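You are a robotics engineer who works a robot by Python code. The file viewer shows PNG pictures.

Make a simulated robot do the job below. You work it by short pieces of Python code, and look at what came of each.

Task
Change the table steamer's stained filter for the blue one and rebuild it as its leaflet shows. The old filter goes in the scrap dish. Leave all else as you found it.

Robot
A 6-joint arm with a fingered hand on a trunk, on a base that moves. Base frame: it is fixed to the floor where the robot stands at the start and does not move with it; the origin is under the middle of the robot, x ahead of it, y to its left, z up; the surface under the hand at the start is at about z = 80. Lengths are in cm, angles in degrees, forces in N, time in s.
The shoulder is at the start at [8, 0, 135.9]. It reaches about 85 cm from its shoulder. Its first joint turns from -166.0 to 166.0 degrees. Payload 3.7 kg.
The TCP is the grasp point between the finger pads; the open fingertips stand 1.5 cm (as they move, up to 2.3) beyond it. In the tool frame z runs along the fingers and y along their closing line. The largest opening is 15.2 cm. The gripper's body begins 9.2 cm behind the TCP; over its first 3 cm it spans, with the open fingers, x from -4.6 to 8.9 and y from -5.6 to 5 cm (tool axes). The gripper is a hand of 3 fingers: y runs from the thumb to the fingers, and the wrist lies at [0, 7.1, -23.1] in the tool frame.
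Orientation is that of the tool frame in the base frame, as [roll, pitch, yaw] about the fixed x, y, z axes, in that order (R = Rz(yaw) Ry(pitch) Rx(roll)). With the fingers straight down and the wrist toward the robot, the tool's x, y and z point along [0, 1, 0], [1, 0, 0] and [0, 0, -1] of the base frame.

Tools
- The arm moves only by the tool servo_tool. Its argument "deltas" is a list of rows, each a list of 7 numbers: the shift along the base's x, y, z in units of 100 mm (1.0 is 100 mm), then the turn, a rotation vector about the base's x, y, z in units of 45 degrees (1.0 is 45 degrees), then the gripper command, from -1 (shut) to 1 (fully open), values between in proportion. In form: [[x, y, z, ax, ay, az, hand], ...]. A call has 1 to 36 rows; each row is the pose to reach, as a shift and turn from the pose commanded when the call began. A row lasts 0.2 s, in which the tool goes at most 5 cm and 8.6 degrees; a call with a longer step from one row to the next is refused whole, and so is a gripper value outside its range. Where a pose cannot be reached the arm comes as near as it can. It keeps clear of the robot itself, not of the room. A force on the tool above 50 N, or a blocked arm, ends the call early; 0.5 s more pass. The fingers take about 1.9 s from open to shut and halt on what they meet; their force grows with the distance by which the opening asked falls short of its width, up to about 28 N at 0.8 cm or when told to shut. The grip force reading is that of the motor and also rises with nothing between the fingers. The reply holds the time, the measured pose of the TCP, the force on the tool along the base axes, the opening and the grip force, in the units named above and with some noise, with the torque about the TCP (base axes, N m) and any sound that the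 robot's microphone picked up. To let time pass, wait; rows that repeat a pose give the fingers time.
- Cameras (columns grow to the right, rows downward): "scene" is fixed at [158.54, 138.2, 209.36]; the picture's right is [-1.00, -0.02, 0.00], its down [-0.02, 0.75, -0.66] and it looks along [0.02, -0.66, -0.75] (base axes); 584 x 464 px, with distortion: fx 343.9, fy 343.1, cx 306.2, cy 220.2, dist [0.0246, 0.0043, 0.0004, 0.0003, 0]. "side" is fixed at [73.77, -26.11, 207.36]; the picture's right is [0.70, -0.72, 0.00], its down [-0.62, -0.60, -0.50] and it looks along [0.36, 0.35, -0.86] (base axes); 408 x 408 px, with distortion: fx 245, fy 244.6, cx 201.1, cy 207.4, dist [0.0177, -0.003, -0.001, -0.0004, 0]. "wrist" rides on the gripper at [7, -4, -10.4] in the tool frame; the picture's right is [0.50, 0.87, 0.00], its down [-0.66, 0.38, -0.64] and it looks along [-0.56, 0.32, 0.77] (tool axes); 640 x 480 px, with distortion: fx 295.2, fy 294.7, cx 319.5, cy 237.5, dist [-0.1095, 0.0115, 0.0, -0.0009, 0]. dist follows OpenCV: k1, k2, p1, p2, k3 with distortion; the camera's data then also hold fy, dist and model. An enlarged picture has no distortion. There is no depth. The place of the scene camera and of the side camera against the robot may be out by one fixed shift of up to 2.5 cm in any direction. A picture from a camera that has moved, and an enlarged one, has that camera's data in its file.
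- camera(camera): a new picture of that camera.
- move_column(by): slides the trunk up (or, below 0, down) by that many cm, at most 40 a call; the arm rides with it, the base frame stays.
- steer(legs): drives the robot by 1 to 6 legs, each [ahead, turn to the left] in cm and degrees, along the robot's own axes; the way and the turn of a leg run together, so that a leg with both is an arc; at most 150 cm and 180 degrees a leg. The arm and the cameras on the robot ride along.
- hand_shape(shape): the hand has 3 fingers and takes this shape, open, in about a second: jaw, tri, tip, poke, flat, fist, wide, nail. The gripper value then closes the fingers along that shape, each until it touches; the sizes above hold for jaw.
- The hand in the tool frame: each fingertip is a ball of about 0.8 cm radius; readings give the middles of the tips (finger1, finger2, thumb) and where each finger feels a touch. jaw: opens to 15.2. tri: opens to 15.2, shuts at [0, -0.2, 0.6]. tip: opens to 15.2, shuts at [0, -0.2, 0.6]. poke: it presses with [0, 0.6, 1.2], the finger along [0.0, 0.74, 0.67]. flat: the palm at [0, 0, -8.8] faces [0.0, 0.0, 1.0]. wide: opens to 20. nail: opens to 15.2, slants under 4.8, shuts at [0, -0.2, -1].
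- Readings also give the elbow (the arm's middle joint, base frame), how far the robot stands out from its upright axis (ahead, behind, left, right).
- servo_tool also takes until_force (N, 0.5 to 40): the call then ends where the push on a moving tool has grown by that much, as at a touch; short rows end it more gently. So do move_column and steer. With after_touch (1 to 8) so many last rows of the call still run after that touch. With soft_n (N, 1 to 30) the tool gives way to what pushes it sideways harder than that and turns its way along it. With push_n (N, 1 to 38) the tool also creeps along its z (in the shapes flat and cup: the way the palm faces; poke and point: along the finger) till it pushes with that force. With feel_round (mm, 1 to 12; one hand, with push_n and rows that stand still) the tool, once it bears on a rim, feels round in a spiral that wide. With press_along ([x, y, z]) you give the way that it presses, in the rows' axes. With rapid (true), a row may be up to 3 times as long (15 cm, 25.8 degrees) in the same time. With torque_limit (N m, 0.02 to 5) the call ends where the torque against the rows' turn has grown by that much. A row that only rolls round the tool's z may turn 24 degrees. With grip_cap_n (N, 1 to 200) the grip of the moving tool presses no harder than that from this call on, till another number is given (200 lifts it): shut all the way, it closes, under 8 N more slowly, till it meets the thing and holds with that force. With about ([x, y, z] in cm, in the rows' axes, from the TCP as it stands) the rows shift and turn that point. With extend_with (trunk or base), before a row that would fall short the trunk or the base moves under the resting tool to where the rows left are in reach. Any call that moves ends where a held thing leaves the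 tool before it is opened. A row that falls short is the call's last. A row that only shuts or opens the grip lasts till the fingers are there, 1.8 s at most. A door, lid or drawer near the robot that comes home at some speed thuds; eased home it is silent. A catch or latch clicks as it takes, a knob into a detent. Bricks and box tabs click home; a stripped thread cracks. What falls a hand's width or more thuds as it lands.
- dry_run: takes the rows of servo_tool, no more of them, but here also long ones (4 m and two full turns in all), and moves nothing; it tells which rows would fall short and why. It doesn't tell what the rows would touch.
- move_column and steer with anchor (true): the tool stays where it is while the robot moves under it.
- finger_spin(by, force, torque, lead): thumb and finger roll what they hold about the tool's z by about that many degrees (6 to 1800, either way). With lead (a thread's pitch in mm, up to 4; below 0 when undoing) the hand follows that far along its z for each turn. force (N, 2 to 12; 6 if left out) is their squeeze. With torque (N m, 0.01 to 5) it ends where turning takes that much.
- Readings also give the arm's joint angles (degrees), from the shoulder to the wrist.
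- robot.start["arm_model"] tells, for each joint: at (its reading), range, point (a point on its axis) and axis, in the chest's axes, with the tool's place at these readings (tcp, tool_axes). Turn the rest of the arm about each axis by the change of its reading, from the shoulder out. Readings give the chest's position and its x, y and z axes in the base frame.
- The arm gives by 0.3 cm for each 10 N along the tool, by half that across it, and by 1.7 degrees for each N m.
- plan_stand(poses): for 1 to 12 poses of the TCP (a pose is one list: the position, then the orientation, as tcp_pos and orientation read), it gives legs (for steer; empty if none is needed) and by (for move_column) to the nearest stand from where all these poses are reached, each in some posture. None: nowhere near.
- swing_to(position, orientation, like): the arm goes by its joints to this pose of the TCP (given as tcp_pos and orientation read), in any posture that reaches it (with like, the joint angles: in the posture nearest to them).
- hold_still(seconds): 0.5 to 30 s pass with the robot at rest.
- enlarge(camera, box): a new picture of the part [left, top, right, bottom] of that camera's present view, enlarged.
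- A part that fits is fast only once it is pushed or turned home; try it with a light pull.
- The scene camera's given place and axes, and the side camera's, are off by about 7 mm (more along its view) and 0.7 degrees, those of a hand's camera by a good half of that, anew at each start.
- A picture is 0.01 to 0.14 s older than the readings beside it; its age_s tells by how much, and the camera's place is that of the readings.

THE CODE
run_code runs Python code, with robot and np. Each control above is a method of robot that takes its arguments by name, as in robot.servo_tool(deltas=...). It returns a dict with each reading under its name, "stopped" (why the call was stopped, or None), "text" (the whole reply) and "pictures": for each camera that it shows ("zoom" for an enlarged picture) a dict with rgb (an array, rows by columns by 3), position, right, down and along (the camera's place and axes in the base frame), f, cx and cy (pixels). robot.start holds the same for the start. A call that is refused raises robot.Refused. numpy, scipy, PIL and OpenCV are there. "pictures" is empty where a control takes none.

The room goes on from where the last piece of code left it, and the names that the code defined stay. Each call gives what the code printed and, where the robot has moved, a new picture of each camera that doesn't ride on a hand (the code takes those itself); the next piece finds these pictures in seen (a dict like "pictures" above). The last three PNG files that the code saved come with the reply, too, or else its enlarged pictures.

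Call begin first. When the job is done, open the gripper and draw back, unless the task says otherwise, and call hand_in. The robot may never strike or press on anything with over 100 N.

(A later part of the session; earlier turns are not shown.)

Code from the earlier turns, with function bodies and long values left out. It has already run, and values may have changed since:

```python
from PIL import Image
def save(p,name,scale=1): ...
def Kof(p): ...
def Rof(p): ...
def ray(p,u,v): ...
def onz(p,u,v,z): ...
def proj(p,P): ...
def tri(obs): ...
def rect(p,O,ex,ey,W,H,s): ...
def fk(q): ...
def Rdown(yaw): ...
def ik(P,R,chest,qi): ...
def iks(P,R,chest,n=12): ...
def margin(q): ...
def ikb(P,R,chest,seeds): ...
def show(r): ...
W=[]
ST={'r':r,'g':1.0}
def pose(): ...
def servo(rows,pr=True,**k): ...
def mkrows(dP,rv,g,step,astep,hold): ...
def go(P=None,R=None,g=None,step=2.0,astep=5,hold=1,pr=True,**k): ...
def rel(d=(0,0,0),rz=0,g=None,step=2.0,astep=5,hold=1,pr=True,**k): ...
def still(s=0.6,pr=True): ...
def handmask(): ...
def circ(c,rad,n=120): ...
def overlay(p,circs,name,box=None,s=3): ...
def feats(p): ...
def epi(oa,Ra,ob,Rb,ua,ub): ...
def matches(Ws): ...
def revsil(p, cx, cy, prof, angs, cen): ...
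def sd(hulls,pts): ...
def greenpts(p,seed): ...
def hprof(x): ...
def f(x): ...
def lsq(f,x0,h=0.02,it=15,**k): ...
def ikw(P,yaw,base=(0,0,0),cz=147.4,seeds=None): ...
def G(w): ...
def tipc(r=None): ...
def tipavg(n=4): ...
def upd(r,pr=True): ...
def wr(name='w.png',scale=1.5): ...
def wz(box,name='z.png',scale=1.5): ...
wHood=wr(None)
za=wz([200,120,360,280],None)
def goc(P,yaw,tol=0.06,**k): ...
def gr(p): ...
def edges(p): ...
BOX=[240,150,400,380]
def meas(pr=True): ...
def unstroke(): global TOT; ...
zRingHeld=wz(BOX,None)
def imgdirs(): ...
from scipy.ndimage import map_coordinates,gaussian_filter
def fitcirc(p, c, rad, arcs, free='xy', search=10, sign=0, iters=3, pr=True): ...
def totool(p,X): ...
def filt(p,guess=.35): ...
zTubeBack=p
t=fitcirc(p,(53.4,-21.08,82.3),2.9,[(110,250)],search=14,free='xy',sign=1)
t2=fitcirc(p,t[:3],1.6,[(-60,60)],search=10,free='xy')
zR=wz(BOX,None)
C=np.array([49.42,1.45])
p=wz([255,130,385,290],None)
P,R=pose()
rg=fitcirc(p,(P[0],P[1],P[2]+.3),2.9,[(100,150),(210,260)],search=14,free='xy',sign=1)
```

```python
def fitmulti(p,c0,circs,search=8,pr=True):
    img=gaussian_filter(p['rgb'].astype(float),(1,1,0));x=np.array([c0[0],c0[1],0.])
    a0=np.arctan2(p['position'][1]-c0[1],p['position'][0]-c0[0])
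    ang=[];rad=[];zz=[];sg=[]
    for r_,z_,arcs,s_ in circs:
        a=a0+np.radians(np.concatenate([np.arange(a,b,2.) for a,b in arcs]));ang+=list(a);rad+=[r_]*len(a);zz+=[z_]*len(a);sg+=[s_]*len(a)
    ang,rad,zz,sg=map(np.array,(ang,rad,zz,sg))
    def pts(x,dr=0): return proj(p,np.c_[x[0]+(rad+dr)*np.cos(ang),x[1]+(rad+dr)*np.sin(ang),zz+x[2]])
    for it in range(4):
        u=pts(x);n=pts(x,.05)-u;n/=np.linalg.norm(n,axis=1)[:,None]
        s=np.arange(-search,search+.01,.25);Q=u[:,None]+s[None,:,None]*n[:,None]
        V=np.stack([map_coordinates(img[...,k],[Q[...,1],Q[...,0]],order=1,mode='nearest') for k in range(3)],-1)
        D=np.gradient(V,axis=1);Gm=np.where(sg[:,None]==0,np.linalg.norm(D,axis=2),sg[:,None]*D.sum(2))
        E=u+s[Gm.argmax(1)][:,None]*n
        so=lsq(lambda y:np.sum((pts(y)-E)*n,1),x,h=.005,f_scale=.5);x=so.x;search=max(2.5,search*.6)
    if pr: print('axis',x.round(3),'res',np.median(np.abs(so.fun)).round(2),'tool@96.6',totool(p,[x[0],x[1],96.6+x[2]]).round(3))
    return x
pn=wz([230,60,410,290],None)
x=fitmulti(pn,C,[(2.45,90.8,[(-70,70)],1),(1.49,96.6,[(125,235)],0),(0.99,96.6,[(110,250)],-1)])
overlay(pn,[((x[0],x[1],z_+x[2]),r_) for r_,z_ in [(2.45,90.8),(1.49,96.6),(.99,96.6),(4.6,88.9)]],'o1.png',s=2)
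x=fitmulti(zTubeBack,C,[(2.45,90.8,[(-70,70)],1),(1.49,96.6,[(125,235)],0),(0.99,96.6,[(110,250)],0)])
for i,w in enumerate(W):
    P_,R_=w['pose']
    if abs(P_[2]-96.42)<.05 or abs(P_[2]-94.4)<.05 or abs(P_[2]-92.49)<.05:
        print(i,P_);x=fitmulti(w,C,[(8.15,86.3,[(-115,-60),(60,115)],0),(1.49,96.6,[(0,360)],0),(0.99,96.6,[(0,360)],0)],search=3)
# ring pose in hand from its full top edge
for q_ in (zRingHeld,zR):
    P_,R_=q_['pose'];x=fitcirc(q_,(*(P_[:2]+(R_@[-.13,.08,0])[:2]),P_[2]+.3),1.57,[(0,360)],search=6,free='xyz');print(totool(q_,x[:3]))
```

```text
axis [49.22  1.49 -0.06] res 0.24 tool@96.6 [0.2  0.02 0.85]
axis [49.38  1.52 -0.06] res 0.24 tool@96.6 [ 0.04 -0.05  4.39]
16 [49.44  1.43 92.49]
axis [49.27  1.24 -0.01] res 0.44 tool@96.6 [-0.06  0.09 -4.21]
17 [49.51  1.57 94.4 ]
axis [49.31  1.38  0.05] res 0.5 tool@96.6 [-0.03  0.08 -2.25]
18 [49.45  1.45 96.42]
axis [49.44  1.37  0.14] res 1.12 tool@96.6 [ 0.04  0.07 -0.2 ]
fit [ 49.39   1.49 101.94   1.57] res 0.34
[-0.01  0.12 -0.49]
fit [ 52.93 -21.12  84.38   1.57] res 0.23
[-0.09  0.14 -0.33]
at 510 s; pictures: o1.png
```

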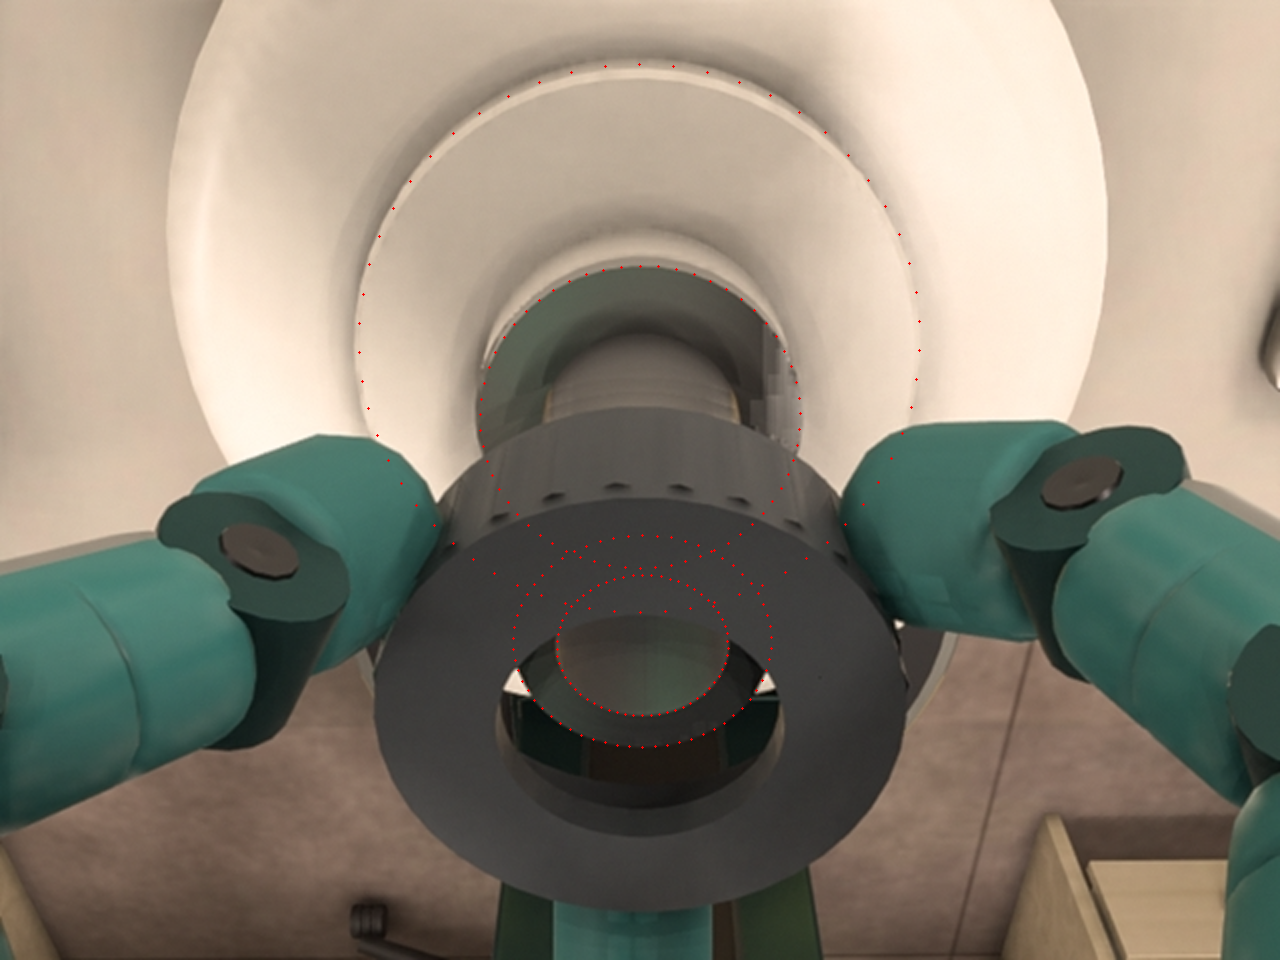

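```python
rel([0.24,-0.06,0],hold=3)
pn=wz([230,60,410,290],None)
x=fitmulti(pn,C,[(2.45,90.8,[(-70,70)],1),(1.49,96.6,[(125,235)],0),(0.99,96.6,[(110,250)],-1)])
rel([0,0,-1.8],step=.12,until_force=2.5);still();wz([255,130,385,290],'z1.png');None
```

```text
t 511.7 P [49.65, 1.27, 97.33] O [179.7, 0.0, -30.1] F [-0.12, 0.12, -0.27] M [-0.02, 0.0, 0.01] w 5.26 gf 14.0 q [7, 15, 0, 94, 36, -91, 120]
axis [49.2   1.24 -0.03] res 0.21 tool@96.6 [-0.09  0.06  0.83]
t 515.6 P [49.57, 1.45, 95.5] O [179.9, -0.1, -29.5] F [-0.4, -0.7, 0.3] M [0.01, -0.01, 0.03] w 5.26 gf 13.7 q [7, 15, 0, 90, 36, -88, 117]
t 516.2 P [49.58, 1.46, 95.51] O [180.0, -0.1, -29.5] F [-0.3, 0.1, -0.23] M [0.0, -0.02, 0.0] w 5.26 gf 14.3 q [7, 15, 0, 90, 36, -88, 117]
at 516 s; pictures: scene, side, z1.png
```

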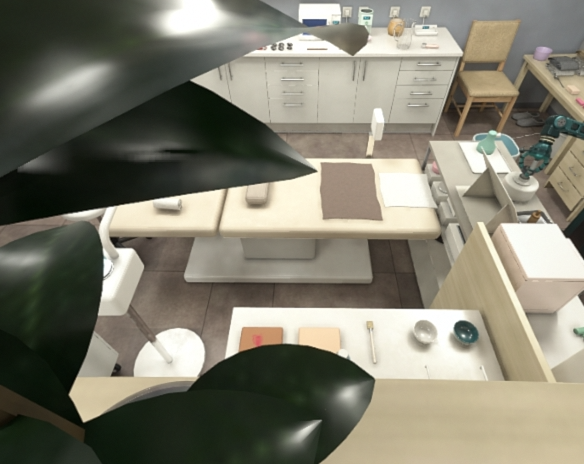

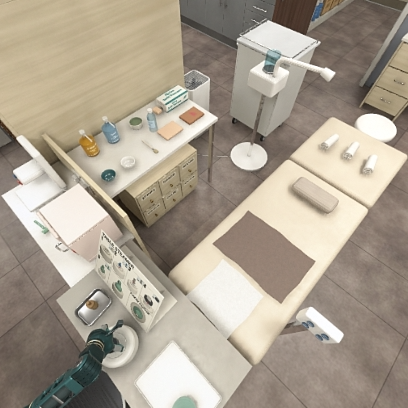

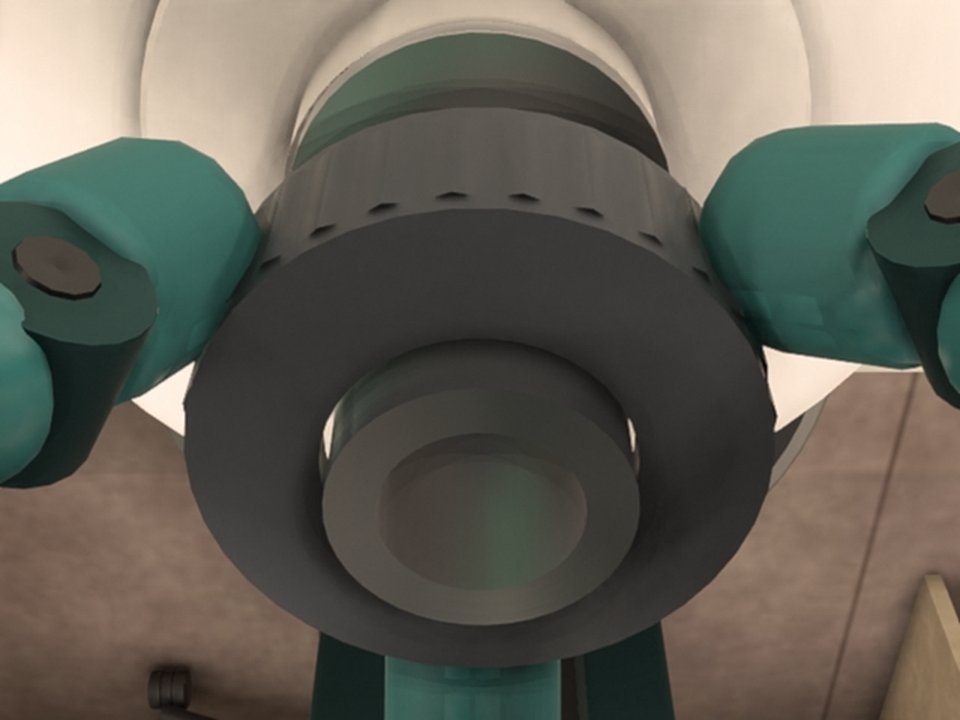

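```python
rel([0,0,-2.0],rz=24.5,step=.25,astep=3,until_force=3)
rel([0,0,-2.2],step=.1,until_force=3);still();m=meas();save(m,'z1.png',1.5)
```

```text
t 518.7 P [49.52, 1.43, 93.59] O [-179.7, 0.0, -5.5] F [-0.2, 0.7, -0.5] M [-0.02, -0.01, 0.02] w 5.26 gf 14.7 q [8, 20, 0, 79, 41, -98, 93]
t 522.5 P [49.63, 1.38, 92.23] O [-179.7, 0.0, -5.5] F [0.8, 0.6, 1.1] M [0.02, -0.05, 0.03] w 5.18 gf 14.0 q [8, 20, 0, 76, 40, -96, 92]
   | stopped in row 16: the force on the tool changed by as much as was asked; the commanded pose now lies on the row's line, as far along as the tool got
t 523.1 P [49.63, 1.38, 92.23] O [-179.7, 0.0, -5.5] F [0.12, -0.08, 1.24] M [0.06, -0.04, -0.03] w 5.18 gf 14.2 q [8, 20, 0, 76, 40, -96, 92]
  edges [6.8, 44.9, 52.6, 112.3, 120.2, 126.5, 158.7, 164.3, 268.8, 290.3, 304.1, 309.2, 362.0, 378.1, 396.2, 455.1, 472.7]
at 523 s; pictures: scene, side, z1.png
```

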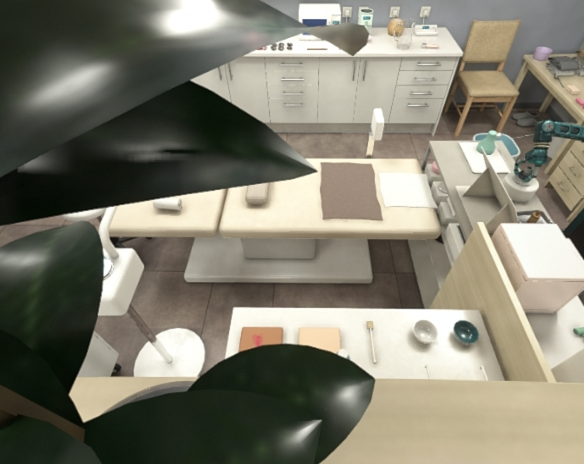

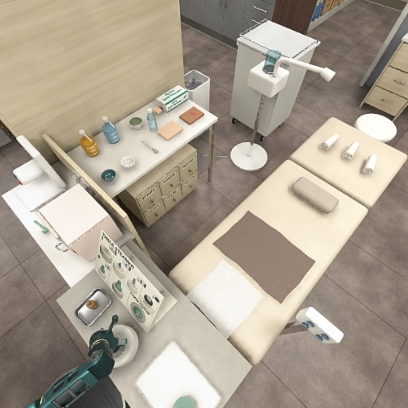

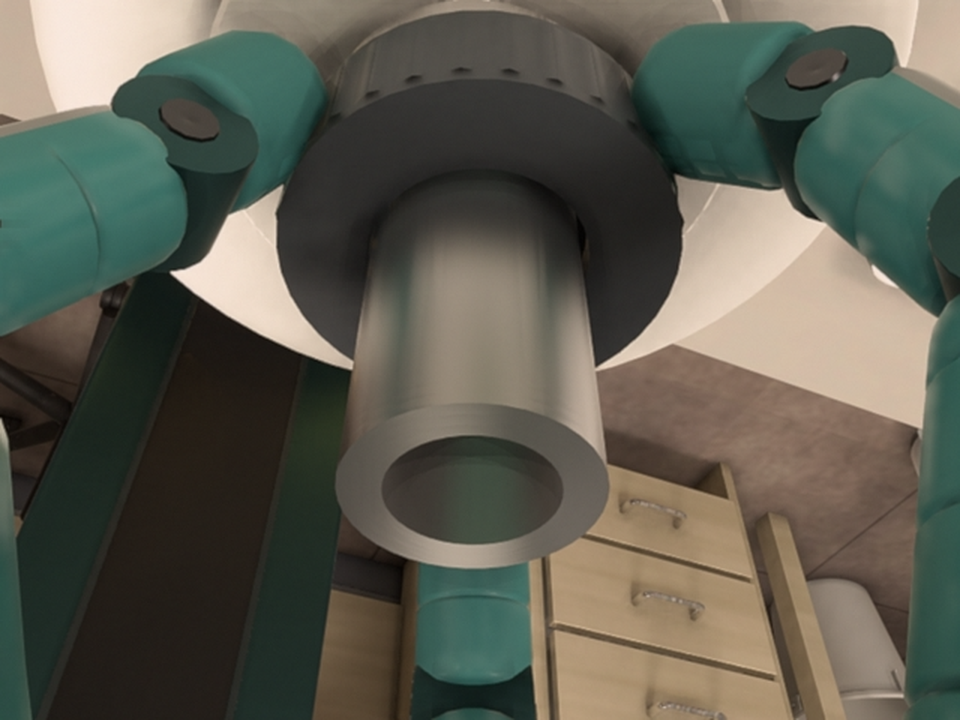

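```python
rel([0,0,0.25],hold=3)
pn=wz([200,60,440,370],None)
CS=[(1.49,96.6,[(0,360)],0),(0.99,96.6,[(0,360)],0),(4.6,88.9,[(-55,55)],0)]
x=fitmulti(pn,C,CS,search=6);print(totool(pn,[x[0],x[1],90.5+x[2]]))
overlay(pn,[((x[0],x[1],z_+x[2]),r_) for r_,z_ in [(1.49,96.6),(.99,96.6),(4.6,88.9),(2.5,88.9)]],'o1.png',s=2)
for i in (16,15,14,13):
    x=fitmulti(W[i],C,CS,search=3);print(W[i]['pose'][0],totool(W[i],[x[0],x[1],90.5+x[2]]))
```

```text
t 524.4 P [49.61, 1.4, 92.37] O [-179.7, 0.0, -5.5] F [-0.32, 0.28, -0.24] M [0.01, 0.0, 0.02] w 5.21 gf 13.5 q [8, 20, 0, 76, 40, -96, 92]
axis [49.22  1.26  0.05] res 0.6 tool@96.6 [-0.2   0.02 -4.11]
[-0.21  0.05  1.99]
axis [49.25  1.22 -0.03] res 0.34 tool@96.6 [-0.08  0.1  -4.19]
[49.44  1.43 92.49] [-0.1   0.07  1.91]
axis [49.44  1.39 -0.1 ] res 1.58 tool@96.6 [ 0.32 -0.16 -4.86]
[49.38  1.44 91.69] [ 0.29 -0.15  1.24]
axis [49.22  1.39 -0.08] res 0.34 tool@96.6 [ 0.02  0.1  -5.26]
[49.27  1.46 91.31] [-0.02  0.08  0.84]
axis [49.43  1.41 -0.1 ] res 1.7 tool@96.6 [ 0.17 -0.1  -5.42]
[49.46  1.5  90.95] [ 0.15 -0.1   0.68]
at 524 s; pictures: scene, side, o1.png
```

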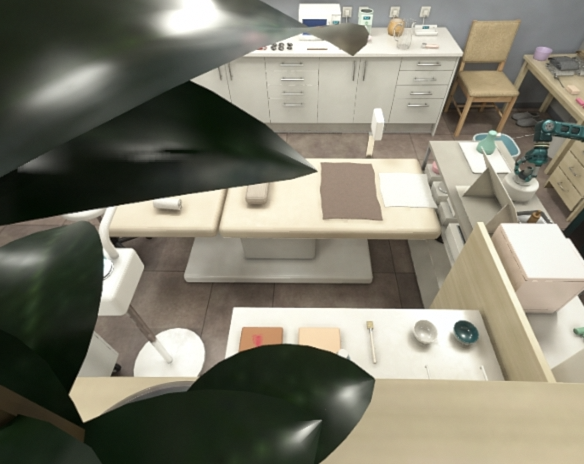

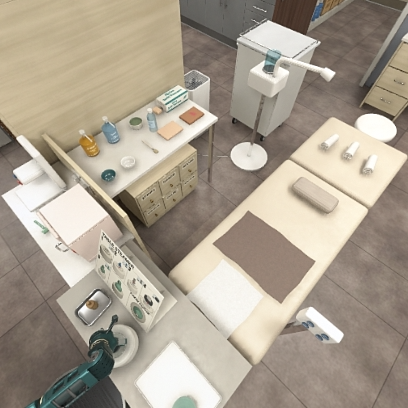

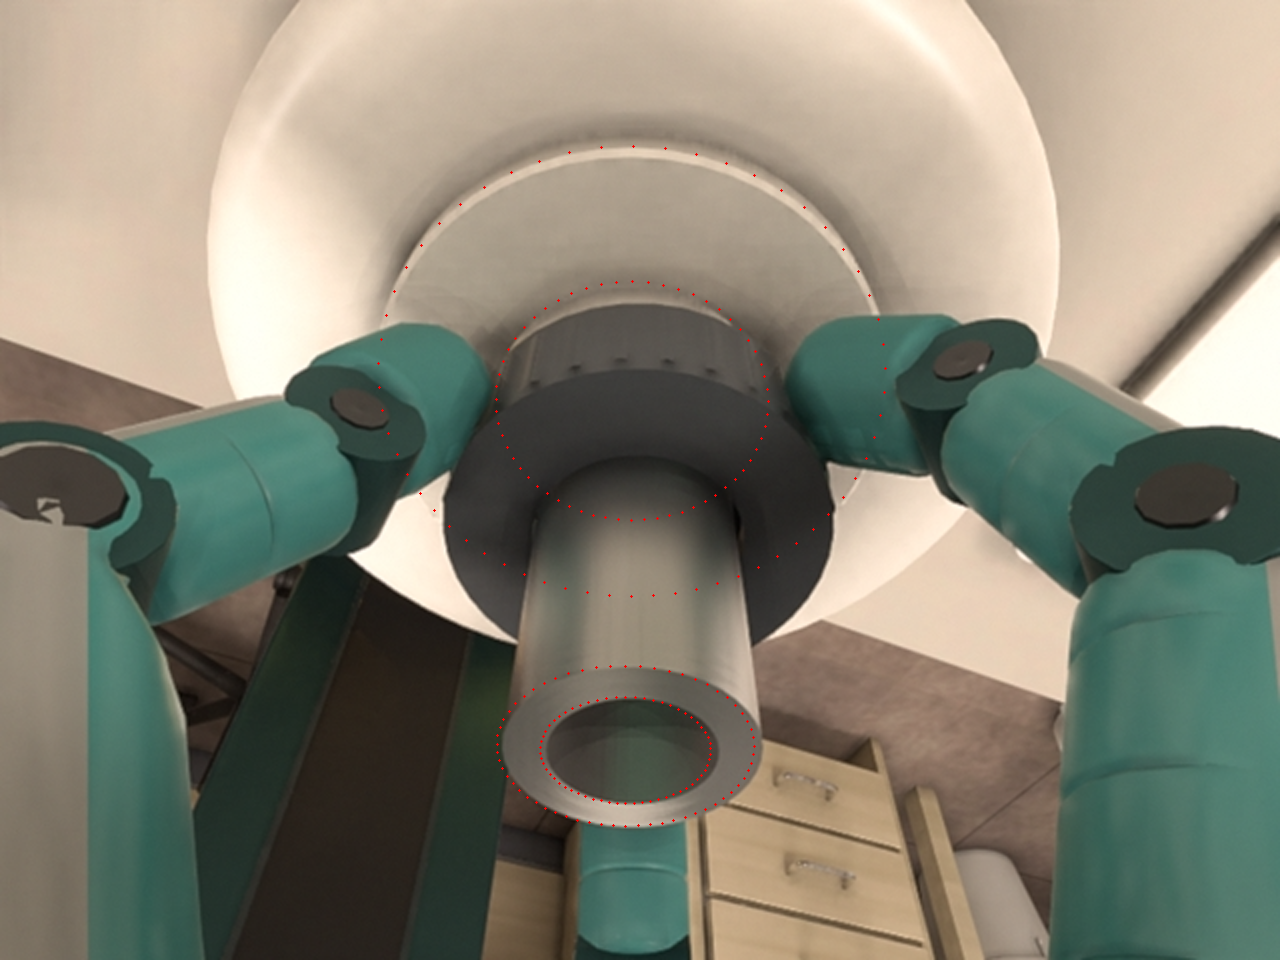

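```python
rel([-0.15,0.05,0],hold=3)
rel([0,0,-1.1],step=.08,until_force=3);still();m=meas();save(m,'z1.png',1.5)
```

```text
t 525.7 P [49.39, 1.43, 92.3] O [-179.7, 0.0, -5.5] F [0.39, 0.34, 0.16] M [-0.01, 0.04, 0.0] w 5.21 gf 14.4 q [8, 19, 0, 77, 40, -96, 92]
t 527.8 P [49.5, 1.51, 91.8] O [-179.7, 0.0, -5.5] F [-0.4, 0.1, -2.2] M [0.01, -0.04, 0.01] w 5.19 gf 14.1 q [8, 20, 0, 75, 40, -95, 91]
   | stopped in row 8: the force on the tool changed by as much as was asked; the commanded pose now lies on the row's line, as far along as the tool got
t 528.4 P [49.5, 1.51, 91.8] O [-179.7, 0.0, -5.5] F [-0.47, 0.32, -2.18] M [0.04, -0.04, 0.02] w 5.2 gf 14.5 q [8, 20, 0, 75, 40, -95, 91]
  edges [7.0, 45.1, 52.9, 112.1, 120.5, 157.0, 164.0, 287.3, 309.0, 322.5, 327.6, 379.8, 395.8, 408.6, 414.6, 455.2, 472.8]
at 528 s; pictures: scene, side, z1.png
```

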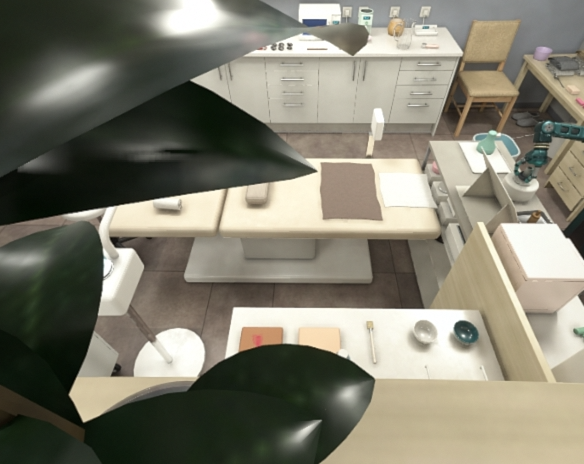

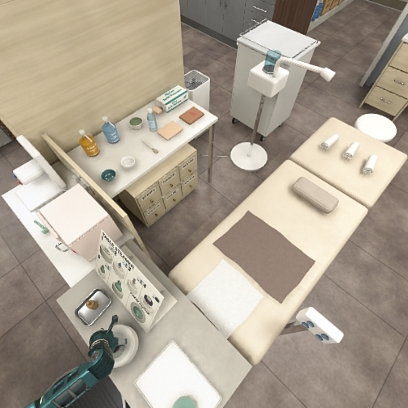

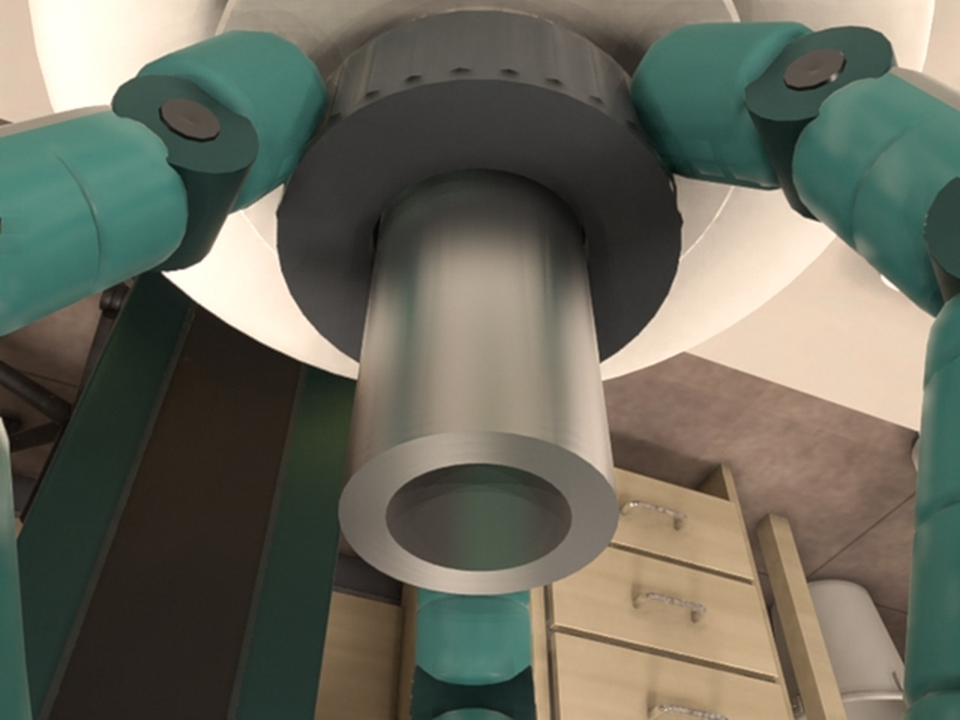

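```python
TIN=0
rel([0,0,-0.12],hold=3)
rel([0,0,-0.06],rz=-70,astep=4,hold=3,torque_limit=0.25);TIN+=70;meas()
def instroke(lim=0.25):
    global TIN
    rel(g=G(7.0),hold=2,pr=False)
    rel([0,0,0],rz=70,astep=8,hold=1,pr=False)
    rel(g=-1,grip_cap_n=6,hold=1,pr=False);rel(g=-1,grip_cap_n=16,hold=1,pr=False)
    y0=ST['r']['orientation'][2]
    r=rel([0,0,-0.055],rz=-70,astep=4,hold=3,torque_limit=lim);TIN+=y0-r['orientation'][2]
    print('TIN',round(TIN));meas()
    return r['stopped']
for i in range(2):
    if instroke(): break
wr()
```

```text
t 529.7 P [49.48, 1.51, 91.76] O [-179.7, -0.1, -5.5] F [1.95, -0.14, 1.82] M [0.0, -0.04, 0.01] w 5.21 gf 14.5 q [8, 19, 0, 75, 40, -95, 91]
t 534.4 P [49.46, 1.52, 91.73] O [-179.7, -0.2, -75.1] F [1.45, -2.0, 0.49] M [-0.07, 0.0, -0.01] w 5.32 gf 13.8 q [1, 8, 0, 92, 11, -61, 162]
  edges [7.3, 45.2, 53.0, 112.7, 123.3, 157.5, 289.9, 311.5, 325.1, 330.2, 383.5, 399.3, 412.5, 451.3, 455.5, 472.9]
t 545.2 P [49.63, 1.48, 91.67] O [-179.8, 0.2, -75.4] F [2.01, -0.25, 0.05] M [0.01, -0.02, 0.03] w 5.22 gf 16.2 q [1, 8, 0, 92, 12, -61, 163]
TIN 140
  edges [6.3, 45.3, 53.3, 113.3, 123.9, 157.3, 161.0, 297.7, 319.2, 333.0, 337.9, 390.6, 406.0, 419.0, 447.1, 469.4]
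t 555.9 P [49.54, 1.42, 91.64] O [180.0, -0.2, -75.0] F [1.49, -0.21, 0.08] M [0.02, 0.0, -0.01] w 5.21 gf 15.5 q [0, 8, 0, 92, 11, -61, 162]
TIN 210
  edges [5.4, 44.2, 52.4, 112.8, 124.1, 160.4, 299.2, 320.9, 334.6, 339.6, 392.9, 408.6, 421.7, 447.8, 469.7]
at 556 s; pictures: scene, side, w.png
```

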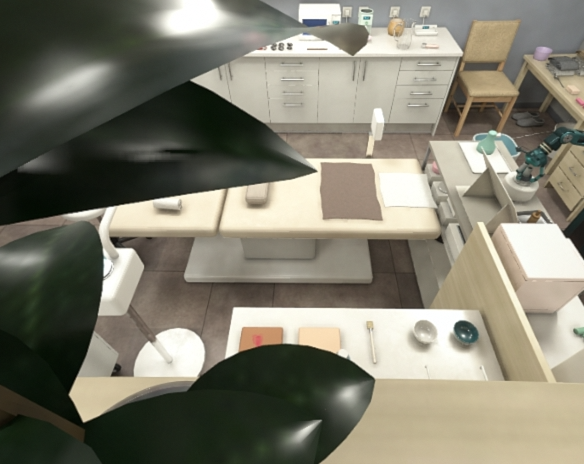

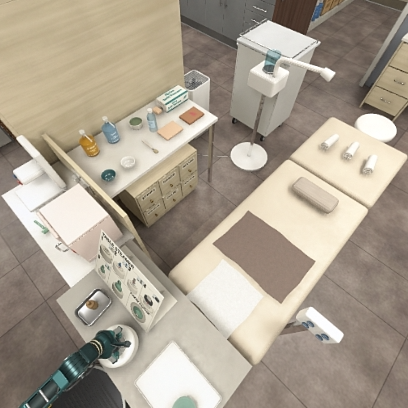

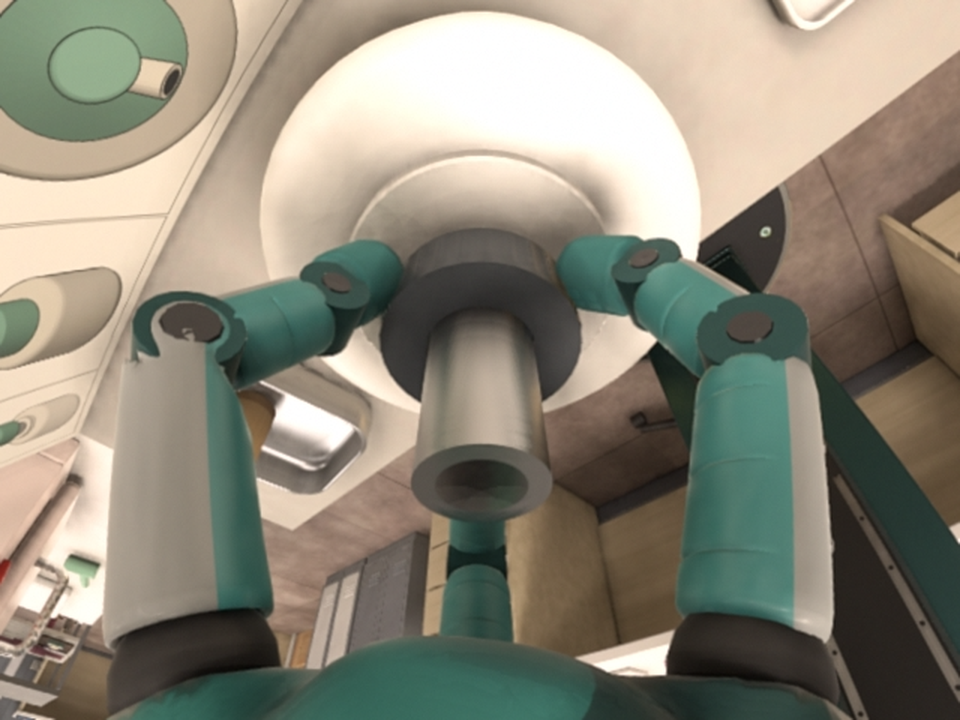

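```python
for i in range(6):
    if instroke(0.15): break
```

```text
t 566.1 P [49.42, 1.48, 91.39] O [-179.9, 0.2, -75.0] F [-0.18, -2.92, -0.04] M [0.02, 0.0, 0.07] w 5.25 gf 15.8 q [1, 8, 0, 91, 12, -60, 162]
TIN 279
  edges [6.2, 45.6, 54.1, 114.2, 125.1, 157.3, 304.1, 325.5, 339.3, 344.5, 396.6, 411.9, 425.0, 448.0, 470.1]
t 576.3 P [49.45, 1.46, 91.53] O [-179.8, 0.2, -75.2] F [-0.55, -1.13, 0.23] M [-0.04, 0.02, 0.0] w 5.2 gf 16.4 q [1, 8, 0, 91, 12, -60, 162]
TIN 349
  edges [7.4, 46.9, 55.1, 115.2, 126.1, 157.1, 161.6, 308.6, 329.9, 343.7, 348.8, 400.7, 429.2, 448.4, 470.3]
t 586.3 P [49.51, 1.35, 91.4] O [-179.7, 0.0, -75.2] F [0.02, -2.84, 0.21] M [-0.04, 0.04, 0.04] w 5.3 gf 15.8 q [1, 8, 0, 91, 12, -60, 162]
TIN 419
  edges [7.6, 47.0, 54.9, 114.8, 125.7, 133.1, 159.0, 309.3, 330.8, 344.7, 350.0, 402.2, 430.8, 437.0, 448.3, 470.3]
t 596.9 P [49.46, 1.47, 91.28] O [-179.9, 0.1, -75.2] F [-0.29, -0.98, 0.0] M [0.03, 0.01, 0.02] w 5.26 gf 15.8 q [1, 8, 0, 91, 12, -60, 162]
TIN 489
  edges [7.6, 47.4, 55.2, 115.3, 126.0, 133.8, 160.6, 314.4, 335.7, 349.6, 354.7, 406.3, 421.4, 434.8, 451.8, 470.6]
t 607.6 P [49.52, 1.33, 91.35] O [-179.6, 0.1, -75.2] F [2.55, -0.68, -0.14] M [0.02, -0.06, 0.02] w 5.15 gf 15.8 q [1, 8, 0, 91, 12, -60, 162]
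TIN 559
  edges [6.8, 46.1, 54.3, 114.5, 125.7, 132.7, 160.8, 315.2, 336.8, 350.5, 355.5, 408.1, 423.5, 436.7, 448.8, 470.6]
t 617.4 P [49.46, 1.5, 91.3] O [-179.7, 0.1, -75.4] F [-1.24, -2.86, -0.11] M [-0.02, -0.01, 0.05] w 5.32 gf 15.9 q [1, 8, 0, 91, 11, -60, 163]
TIN 629
  edges [4.6, 43.4, 51.8, 112.1, 122.9, 157.8, 315.6, 337.1, 350.9, 356.1, 408.6, 424.0, 437.3, 448.6, 470.1]
at 617 s; pictures: scene, side, 525_zoom.png, 531_zoom.png, 537_zoom.png
```

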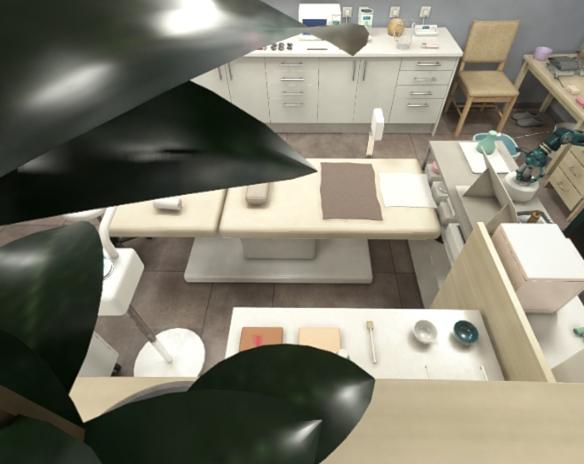

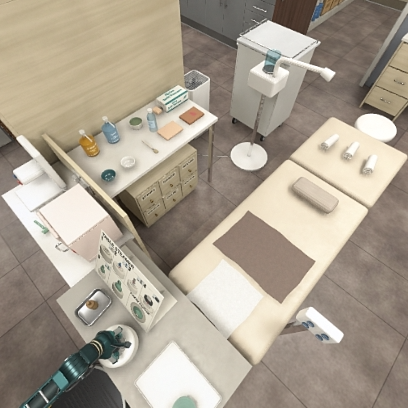

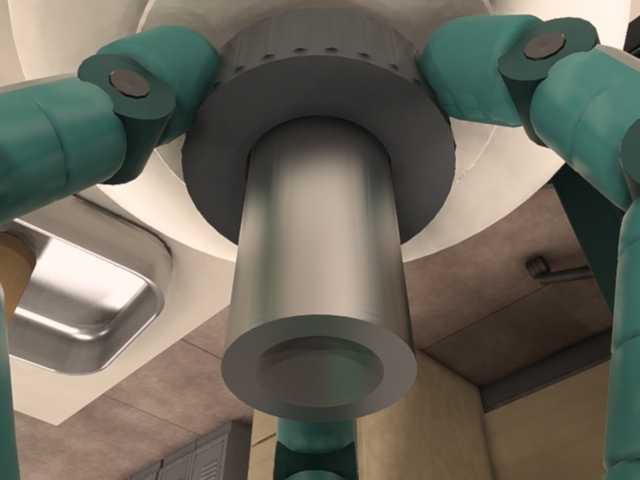

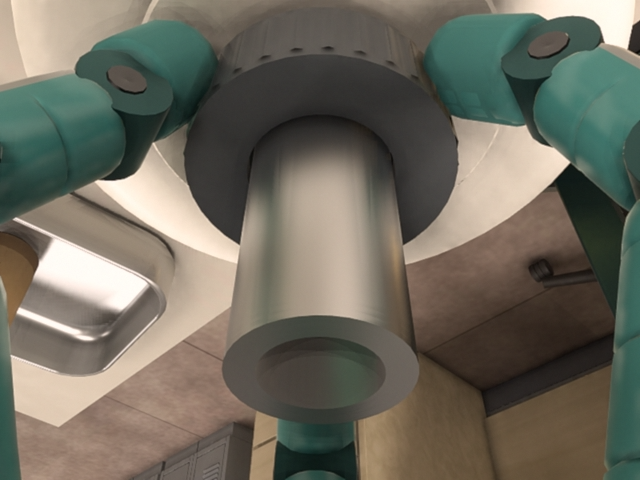

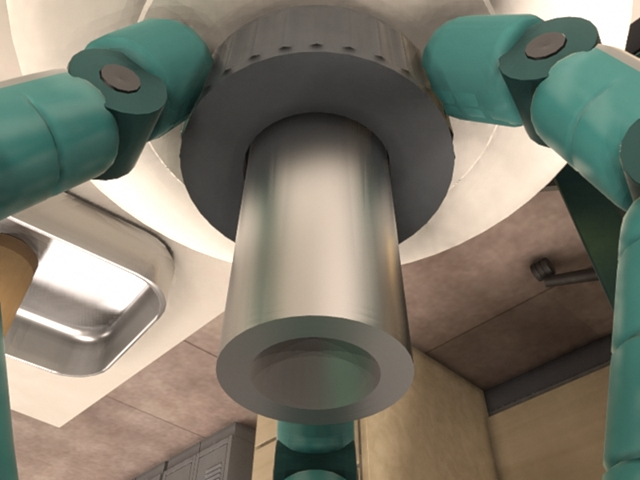

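```python
for i in range(6):
    if instroke(0.15): break
wr()
```

```text
t 627.6 P [49.56, 1.43, 91.33] O [-180.0, 0.1, -75.3] F [2.24, -2.21, -0.03] M [-0.02, 0.0, 0.06] w 5.39 gf 15.7 q [1, 8, 0, 91, 11, -60, 162]
TIN 699
  edges [3.8, 7.9, 47.6, 56.0, 115.9, 126.5, 133.6, 157.9, 161.5, 323.3, 344.5, 358.4, 363.6, 414.9, 452.6, 470.8]
t 638.0 P [49.52, 1.44, 91.24] O [-179.9, 0.3, -75.3] F [2.39, -2.24, -0.23] M [-0.05, -0.01, 0.04] w 5.35 gf 16.4 q [1, 8, 0, 91, 12, -60, 162]
TIN 769
  edges [7.6, 47.5, 55.5, 115.4, 121.4, 126.5, 133.5, 157.5, 161.1, 326.6, 347.7, 361.6, 366.8, 417.8, 449.4, 453.7, 471.1]
t 648.6 P [49.5, 1.43, 91.12] O [-179.9, 0.0, -75.4] F [1.45, -2.49, 0.25] M [-0.02, 0.01, 0.04] w 5.33 gf 15.8 q [1, 8, 0, 90, 11, -60, 163]
TIN 839
  edges [4.3, 49.6, 57.4, 117.2, 122.4, 127.7, 136.8, 161.6, 331.6, 352.6, 366.4, 371.5, 422.4, 448.6, 454.4, 471.8]
t 659.0 P [49.53, 1.43, 91.07] O [-179.8, 0.2, -75.1] F [2.47, -0.12, 0.11] M [0.01, 0.02, 0.02] w 5.18 gf 15.7 q [1, 8, 0, 90, 12, -60, 162]
TIN 909
  edges [4.4, 48.9, 56.8, 116.6, 127.4, 162.3, 333.6, 354.6, 368.4, 373.6, 424.3, 447.9, 470.9]
t 670.5 P [49.51, 1.47, 91.05] O [-179.9, 0.2, -74.9] F [0.6, -0.39, -0.24] M [-0.01, 0.0, 0.04] w 5.27 gf 16.0 q [1, 8, 0, 90, 12, -60, 162]
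TIN 978
  edges [5.1, 45.2, 53.8, 114.1, 119.4, 125.0, 133.2, 160.9, 335.5, 356.7, 370.5, 375.6, 426.9, 447.7, 470.2]
t 682.1 P [49.58, 1.3, 91.13] O [-179.9, 0.1, -75.2] F [-0.36, -2.23, -0.16] M [-0.02, -0.03, 0.0] w 5.26 gf 15.9 q [1, 8, 0, 90, 12, -59, 162]
TIN 1048
  edges [3.8, 46.3, 54.8, 114.7, 125.6, 134.1, 157.3, 160.9, 337.0, 358.1, 372.0, 377.1, 428.0, 448.3, 470.9]
at 682 s; pictures: scene, side, w.png
```

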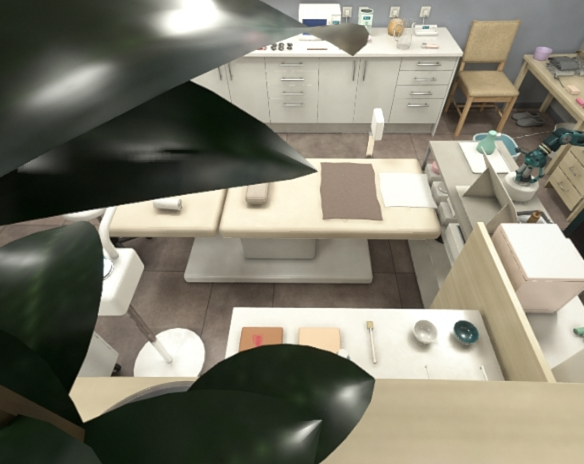

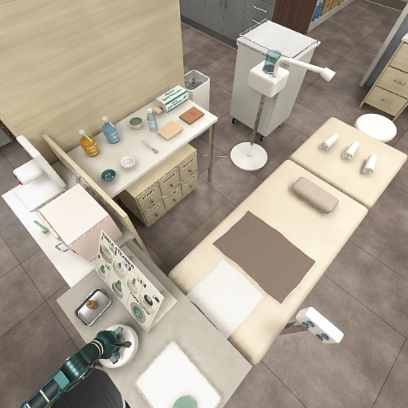

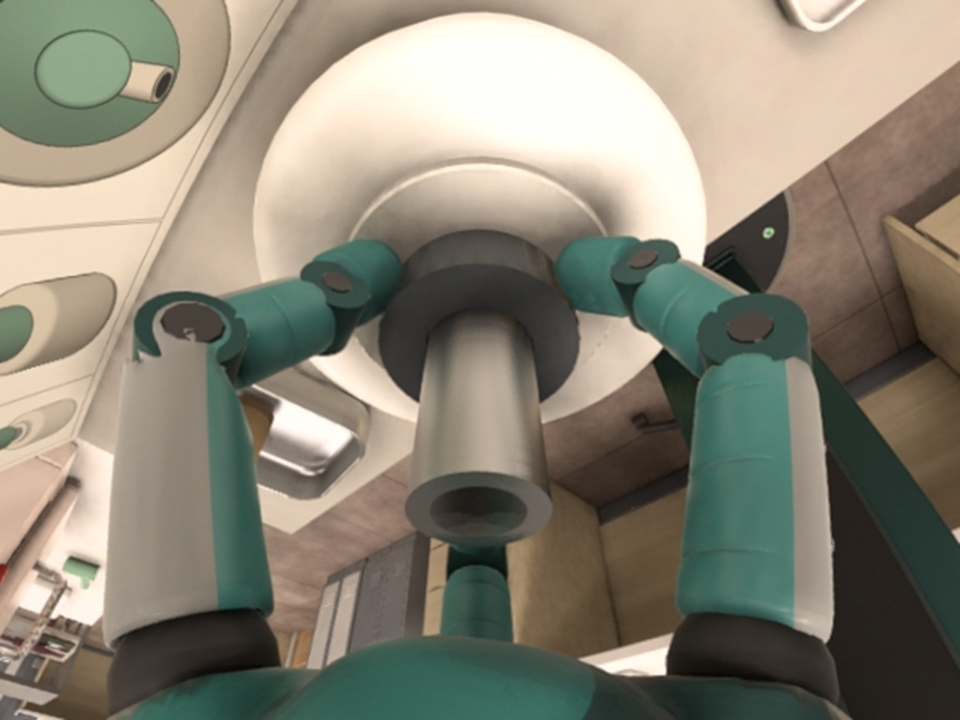

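```python
rel(g=G(7.0),hold=2,pr=False)
rel([0,0,0],rz=70,astep=8,hold=1,pr=False)
rel(g=-1,grip_cap_n=6,hold=1,pr=False);rel(g=-1,grip_cap_n=22,hold=2,pr=False)
def tz(n=3):
    return np.mean([ST['r']['wrist_torque'][2]]+[still(.5,pr=False)['wrist_torque'][2] for _ in range(n-1)])
rel([0,0,-0.03],rz=-20,astep=3,hold=2,torque_limit=0.12);TIN+=20
for i in range(10):
    r=rel([0,0,-0.005],rz=-5,astep=1.7,hold=2,torque_limit=0.15,pr=False);TIN+=5;t=tz()
    print(TIN,r['orientation'][2],round(t,3),ST['r']['mean force'])
    if r['stopped'] or t>0.12: break
meas();None
```

```text
t 690.8 P [49.4, 1.53, 91.04] O [-179.8, 0.2, -25.5] F [0.13, -0.11, -0.16] M [0.02, -0.02, 0.02] w 5.19 gf 22.0 q [7, 15, 0, 80, 38, -83, 107]
1073.2 -30.3 0.043 [1.99, 0.18, -0.27]
1078.2 -35.0 0.02 [2.38, 0.08, 0.27]
1083.2 -40.4 0.033 [2.44, 0.24, 0.25]
1088.2 -44.9 0.05 [2.44, -0.13, -0.1]
1093.2 -50.2 0.05 [0.02, -0.27, 0.07]
1098.2 -55.1 0.08 [2.01, 0.17, 0.43]
1103.2 -60.0 0.153 [0.02, 0.37, -0.04]
  edges [7.9, 47.9, 55.9, 109.5, 115.8, 121.2, 126.7, 133.5, 164.9, 340.8, 361.9, 375.6, 380.6, 431.4, 446.5, 470.1]
at 708 s; pictures: scene, side, 603_zoom.png
```

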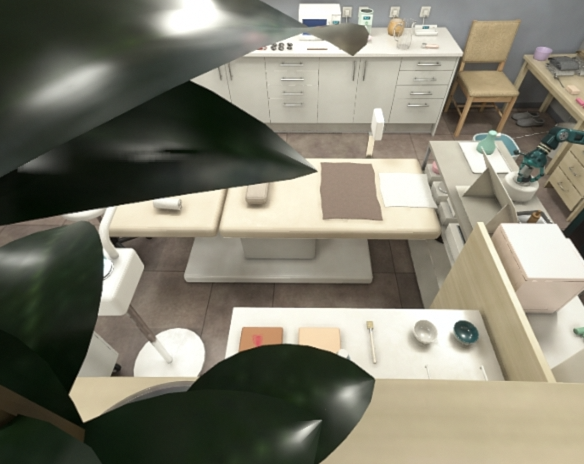

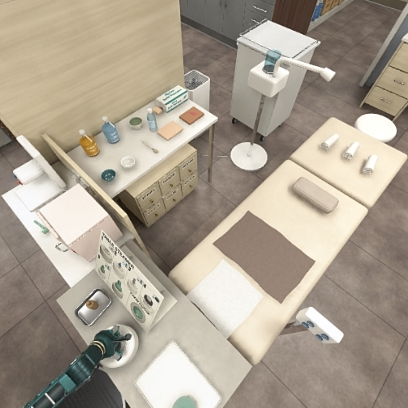

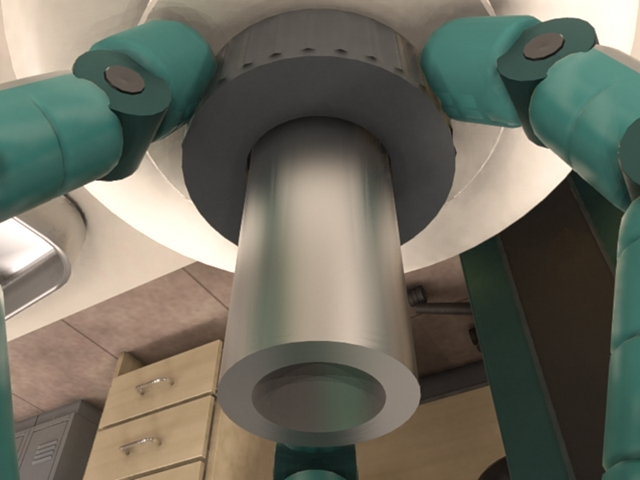

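```python
prev=0.153
for i in range(4):
    r=rel(rz=-2,astep=1,hold=2,torque_limit=0.2,pr=False);TIN+=2;t=tz(4)
    print(TIN,r['orientation'][2],round(t,3),ST['r']['mean force'])
    if r['stopped'] or t>0.25 or t<prev+0.005: break
    prev=t
m=meas();save(m,'z1.png')
```

```text
1105.2 -61.8 0.173 [2.37, -0.27, -0.59]
1107.2 -63.7 0.208 [2.4, -0.46, -0.1]
1109.2 -66.0 0.212 [0.12, -0.55, -0.3]
  edges [7.6, 47.3, 55.2, 115.2, 125.8, 133.7, 159.0, 164.9, 339.7, 360.8, 374.6, 379.8, 431.0, 446.2, 470.2]
at 717 s; pictures: scene, side, z1.png
```

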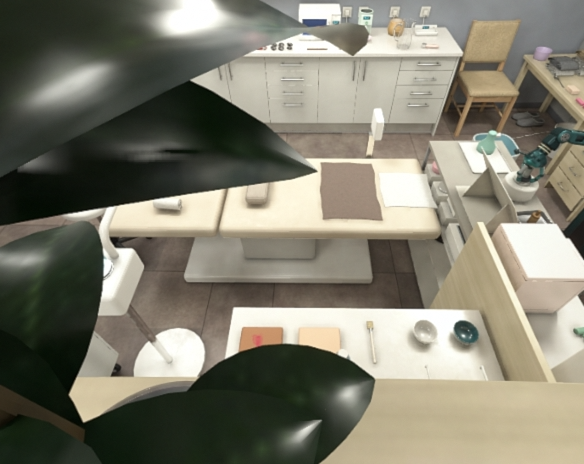

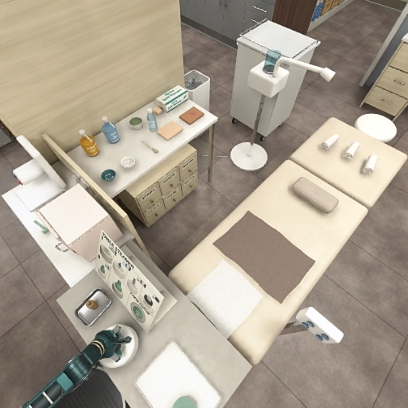

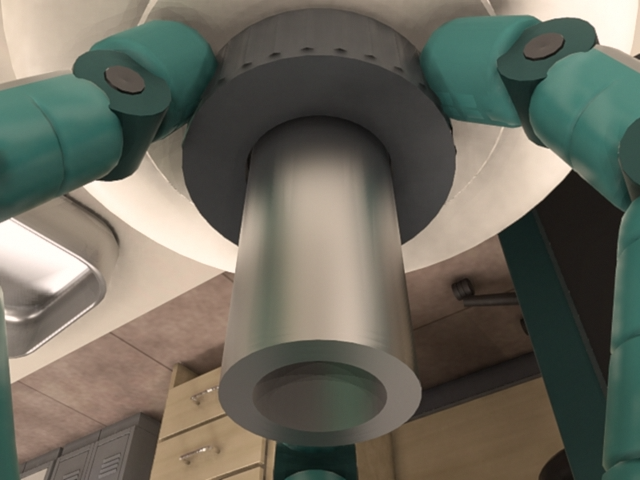

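```python
rel(g=G(8),hold=3,pr=False)
rel([0,0,10],step=1,pr=False)
go([52.1,-5.05,100.9],-65,g=G(12),hold=3);za2=wz([200,120,360,280],None)
Image.fromarray(np.hstack([za['rgb'],za2['rgb']])).save('cmp.png')
x=fitmulti(za2,C,[(1.49,96.6,[(0,360)],0),(0.99,96.6,[(0,360)],0),(4.6,88.9,[(-80,80)],0)],search=10)
go([53,-18,106],-78,g=G(8))
go([53.55,-35.5,106],-94.7)
r=upd(robot.move_column(by=-8))
go([53.55,-35.5,90.6],-94.7,step=.6,until_force=3);still();p=wr(None)
Image.fromarray(np.hstack([wHood['rgb'],p['rgb']])).save('cmp2.png')
```

```text
t 723.3 P [52.07, -5.1, 100.84] O [-180.0, 0.1, -64.9] F [0.33, -0.02, 0.23] M [-0.01, 0.03, -0.02] w 11.97 gf 0.1 q [12, 17, 0, 98, 23, -83, 147]
axis [49.24  1.43 -0.07] res 0.26 tool@96.6 [-7.06 -0.27  4.39]
t 725.3 P [53.2, -17.99, 105.92] O [179.8, -0.2, -78.0] F [-0.1, 0.4, -0.4] M [0.01, 0.03, 0.03] w 7.94 gf 0.0 q [27, 27, 0, 94, 24, -88, 148]
t 727.7 P [53.64, -35.46, 106.06] O [-179.8, 0.2, -94.5] F [1.0, 0.3, 0.4] M [0.02, -0.02, -0.04] w 7.95 gf 0.0 q [42, 43, 0, 64, 24, -75, 143]
t 729.2 P [53.68, -35.63, 98.1] O [-179.8, 0.2, -94.5] F [0.5, -0.3, 0.5] M [0.0, -0.01, -0.01] w 7.95 gf 0.0 q [42, 43, 0, 64, 24, -75, 142]
t 732.7 P [53.37, -35.4, 90.57] O [-179.8, 0.2, -95.1] F [-0.3, 0.4, -0.7] M [0.03, 0.0, 0.0] w 7.95 gf 0.0 q [42, 42, 0, 49, 27, -60, 136]
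t 733.3 P [53.37, -35.38, 90.56] O [-179.8, 0.2, -95.0] F [-0.07, 0.05, 0.28] M [0.02, 0.02, -0.01] w 7.95 gf 0.2 q [42, 42, 0, 50, 27, -60, 136]
at 733 s; pictures: scene, side, cmp.png, cmp2.png
```

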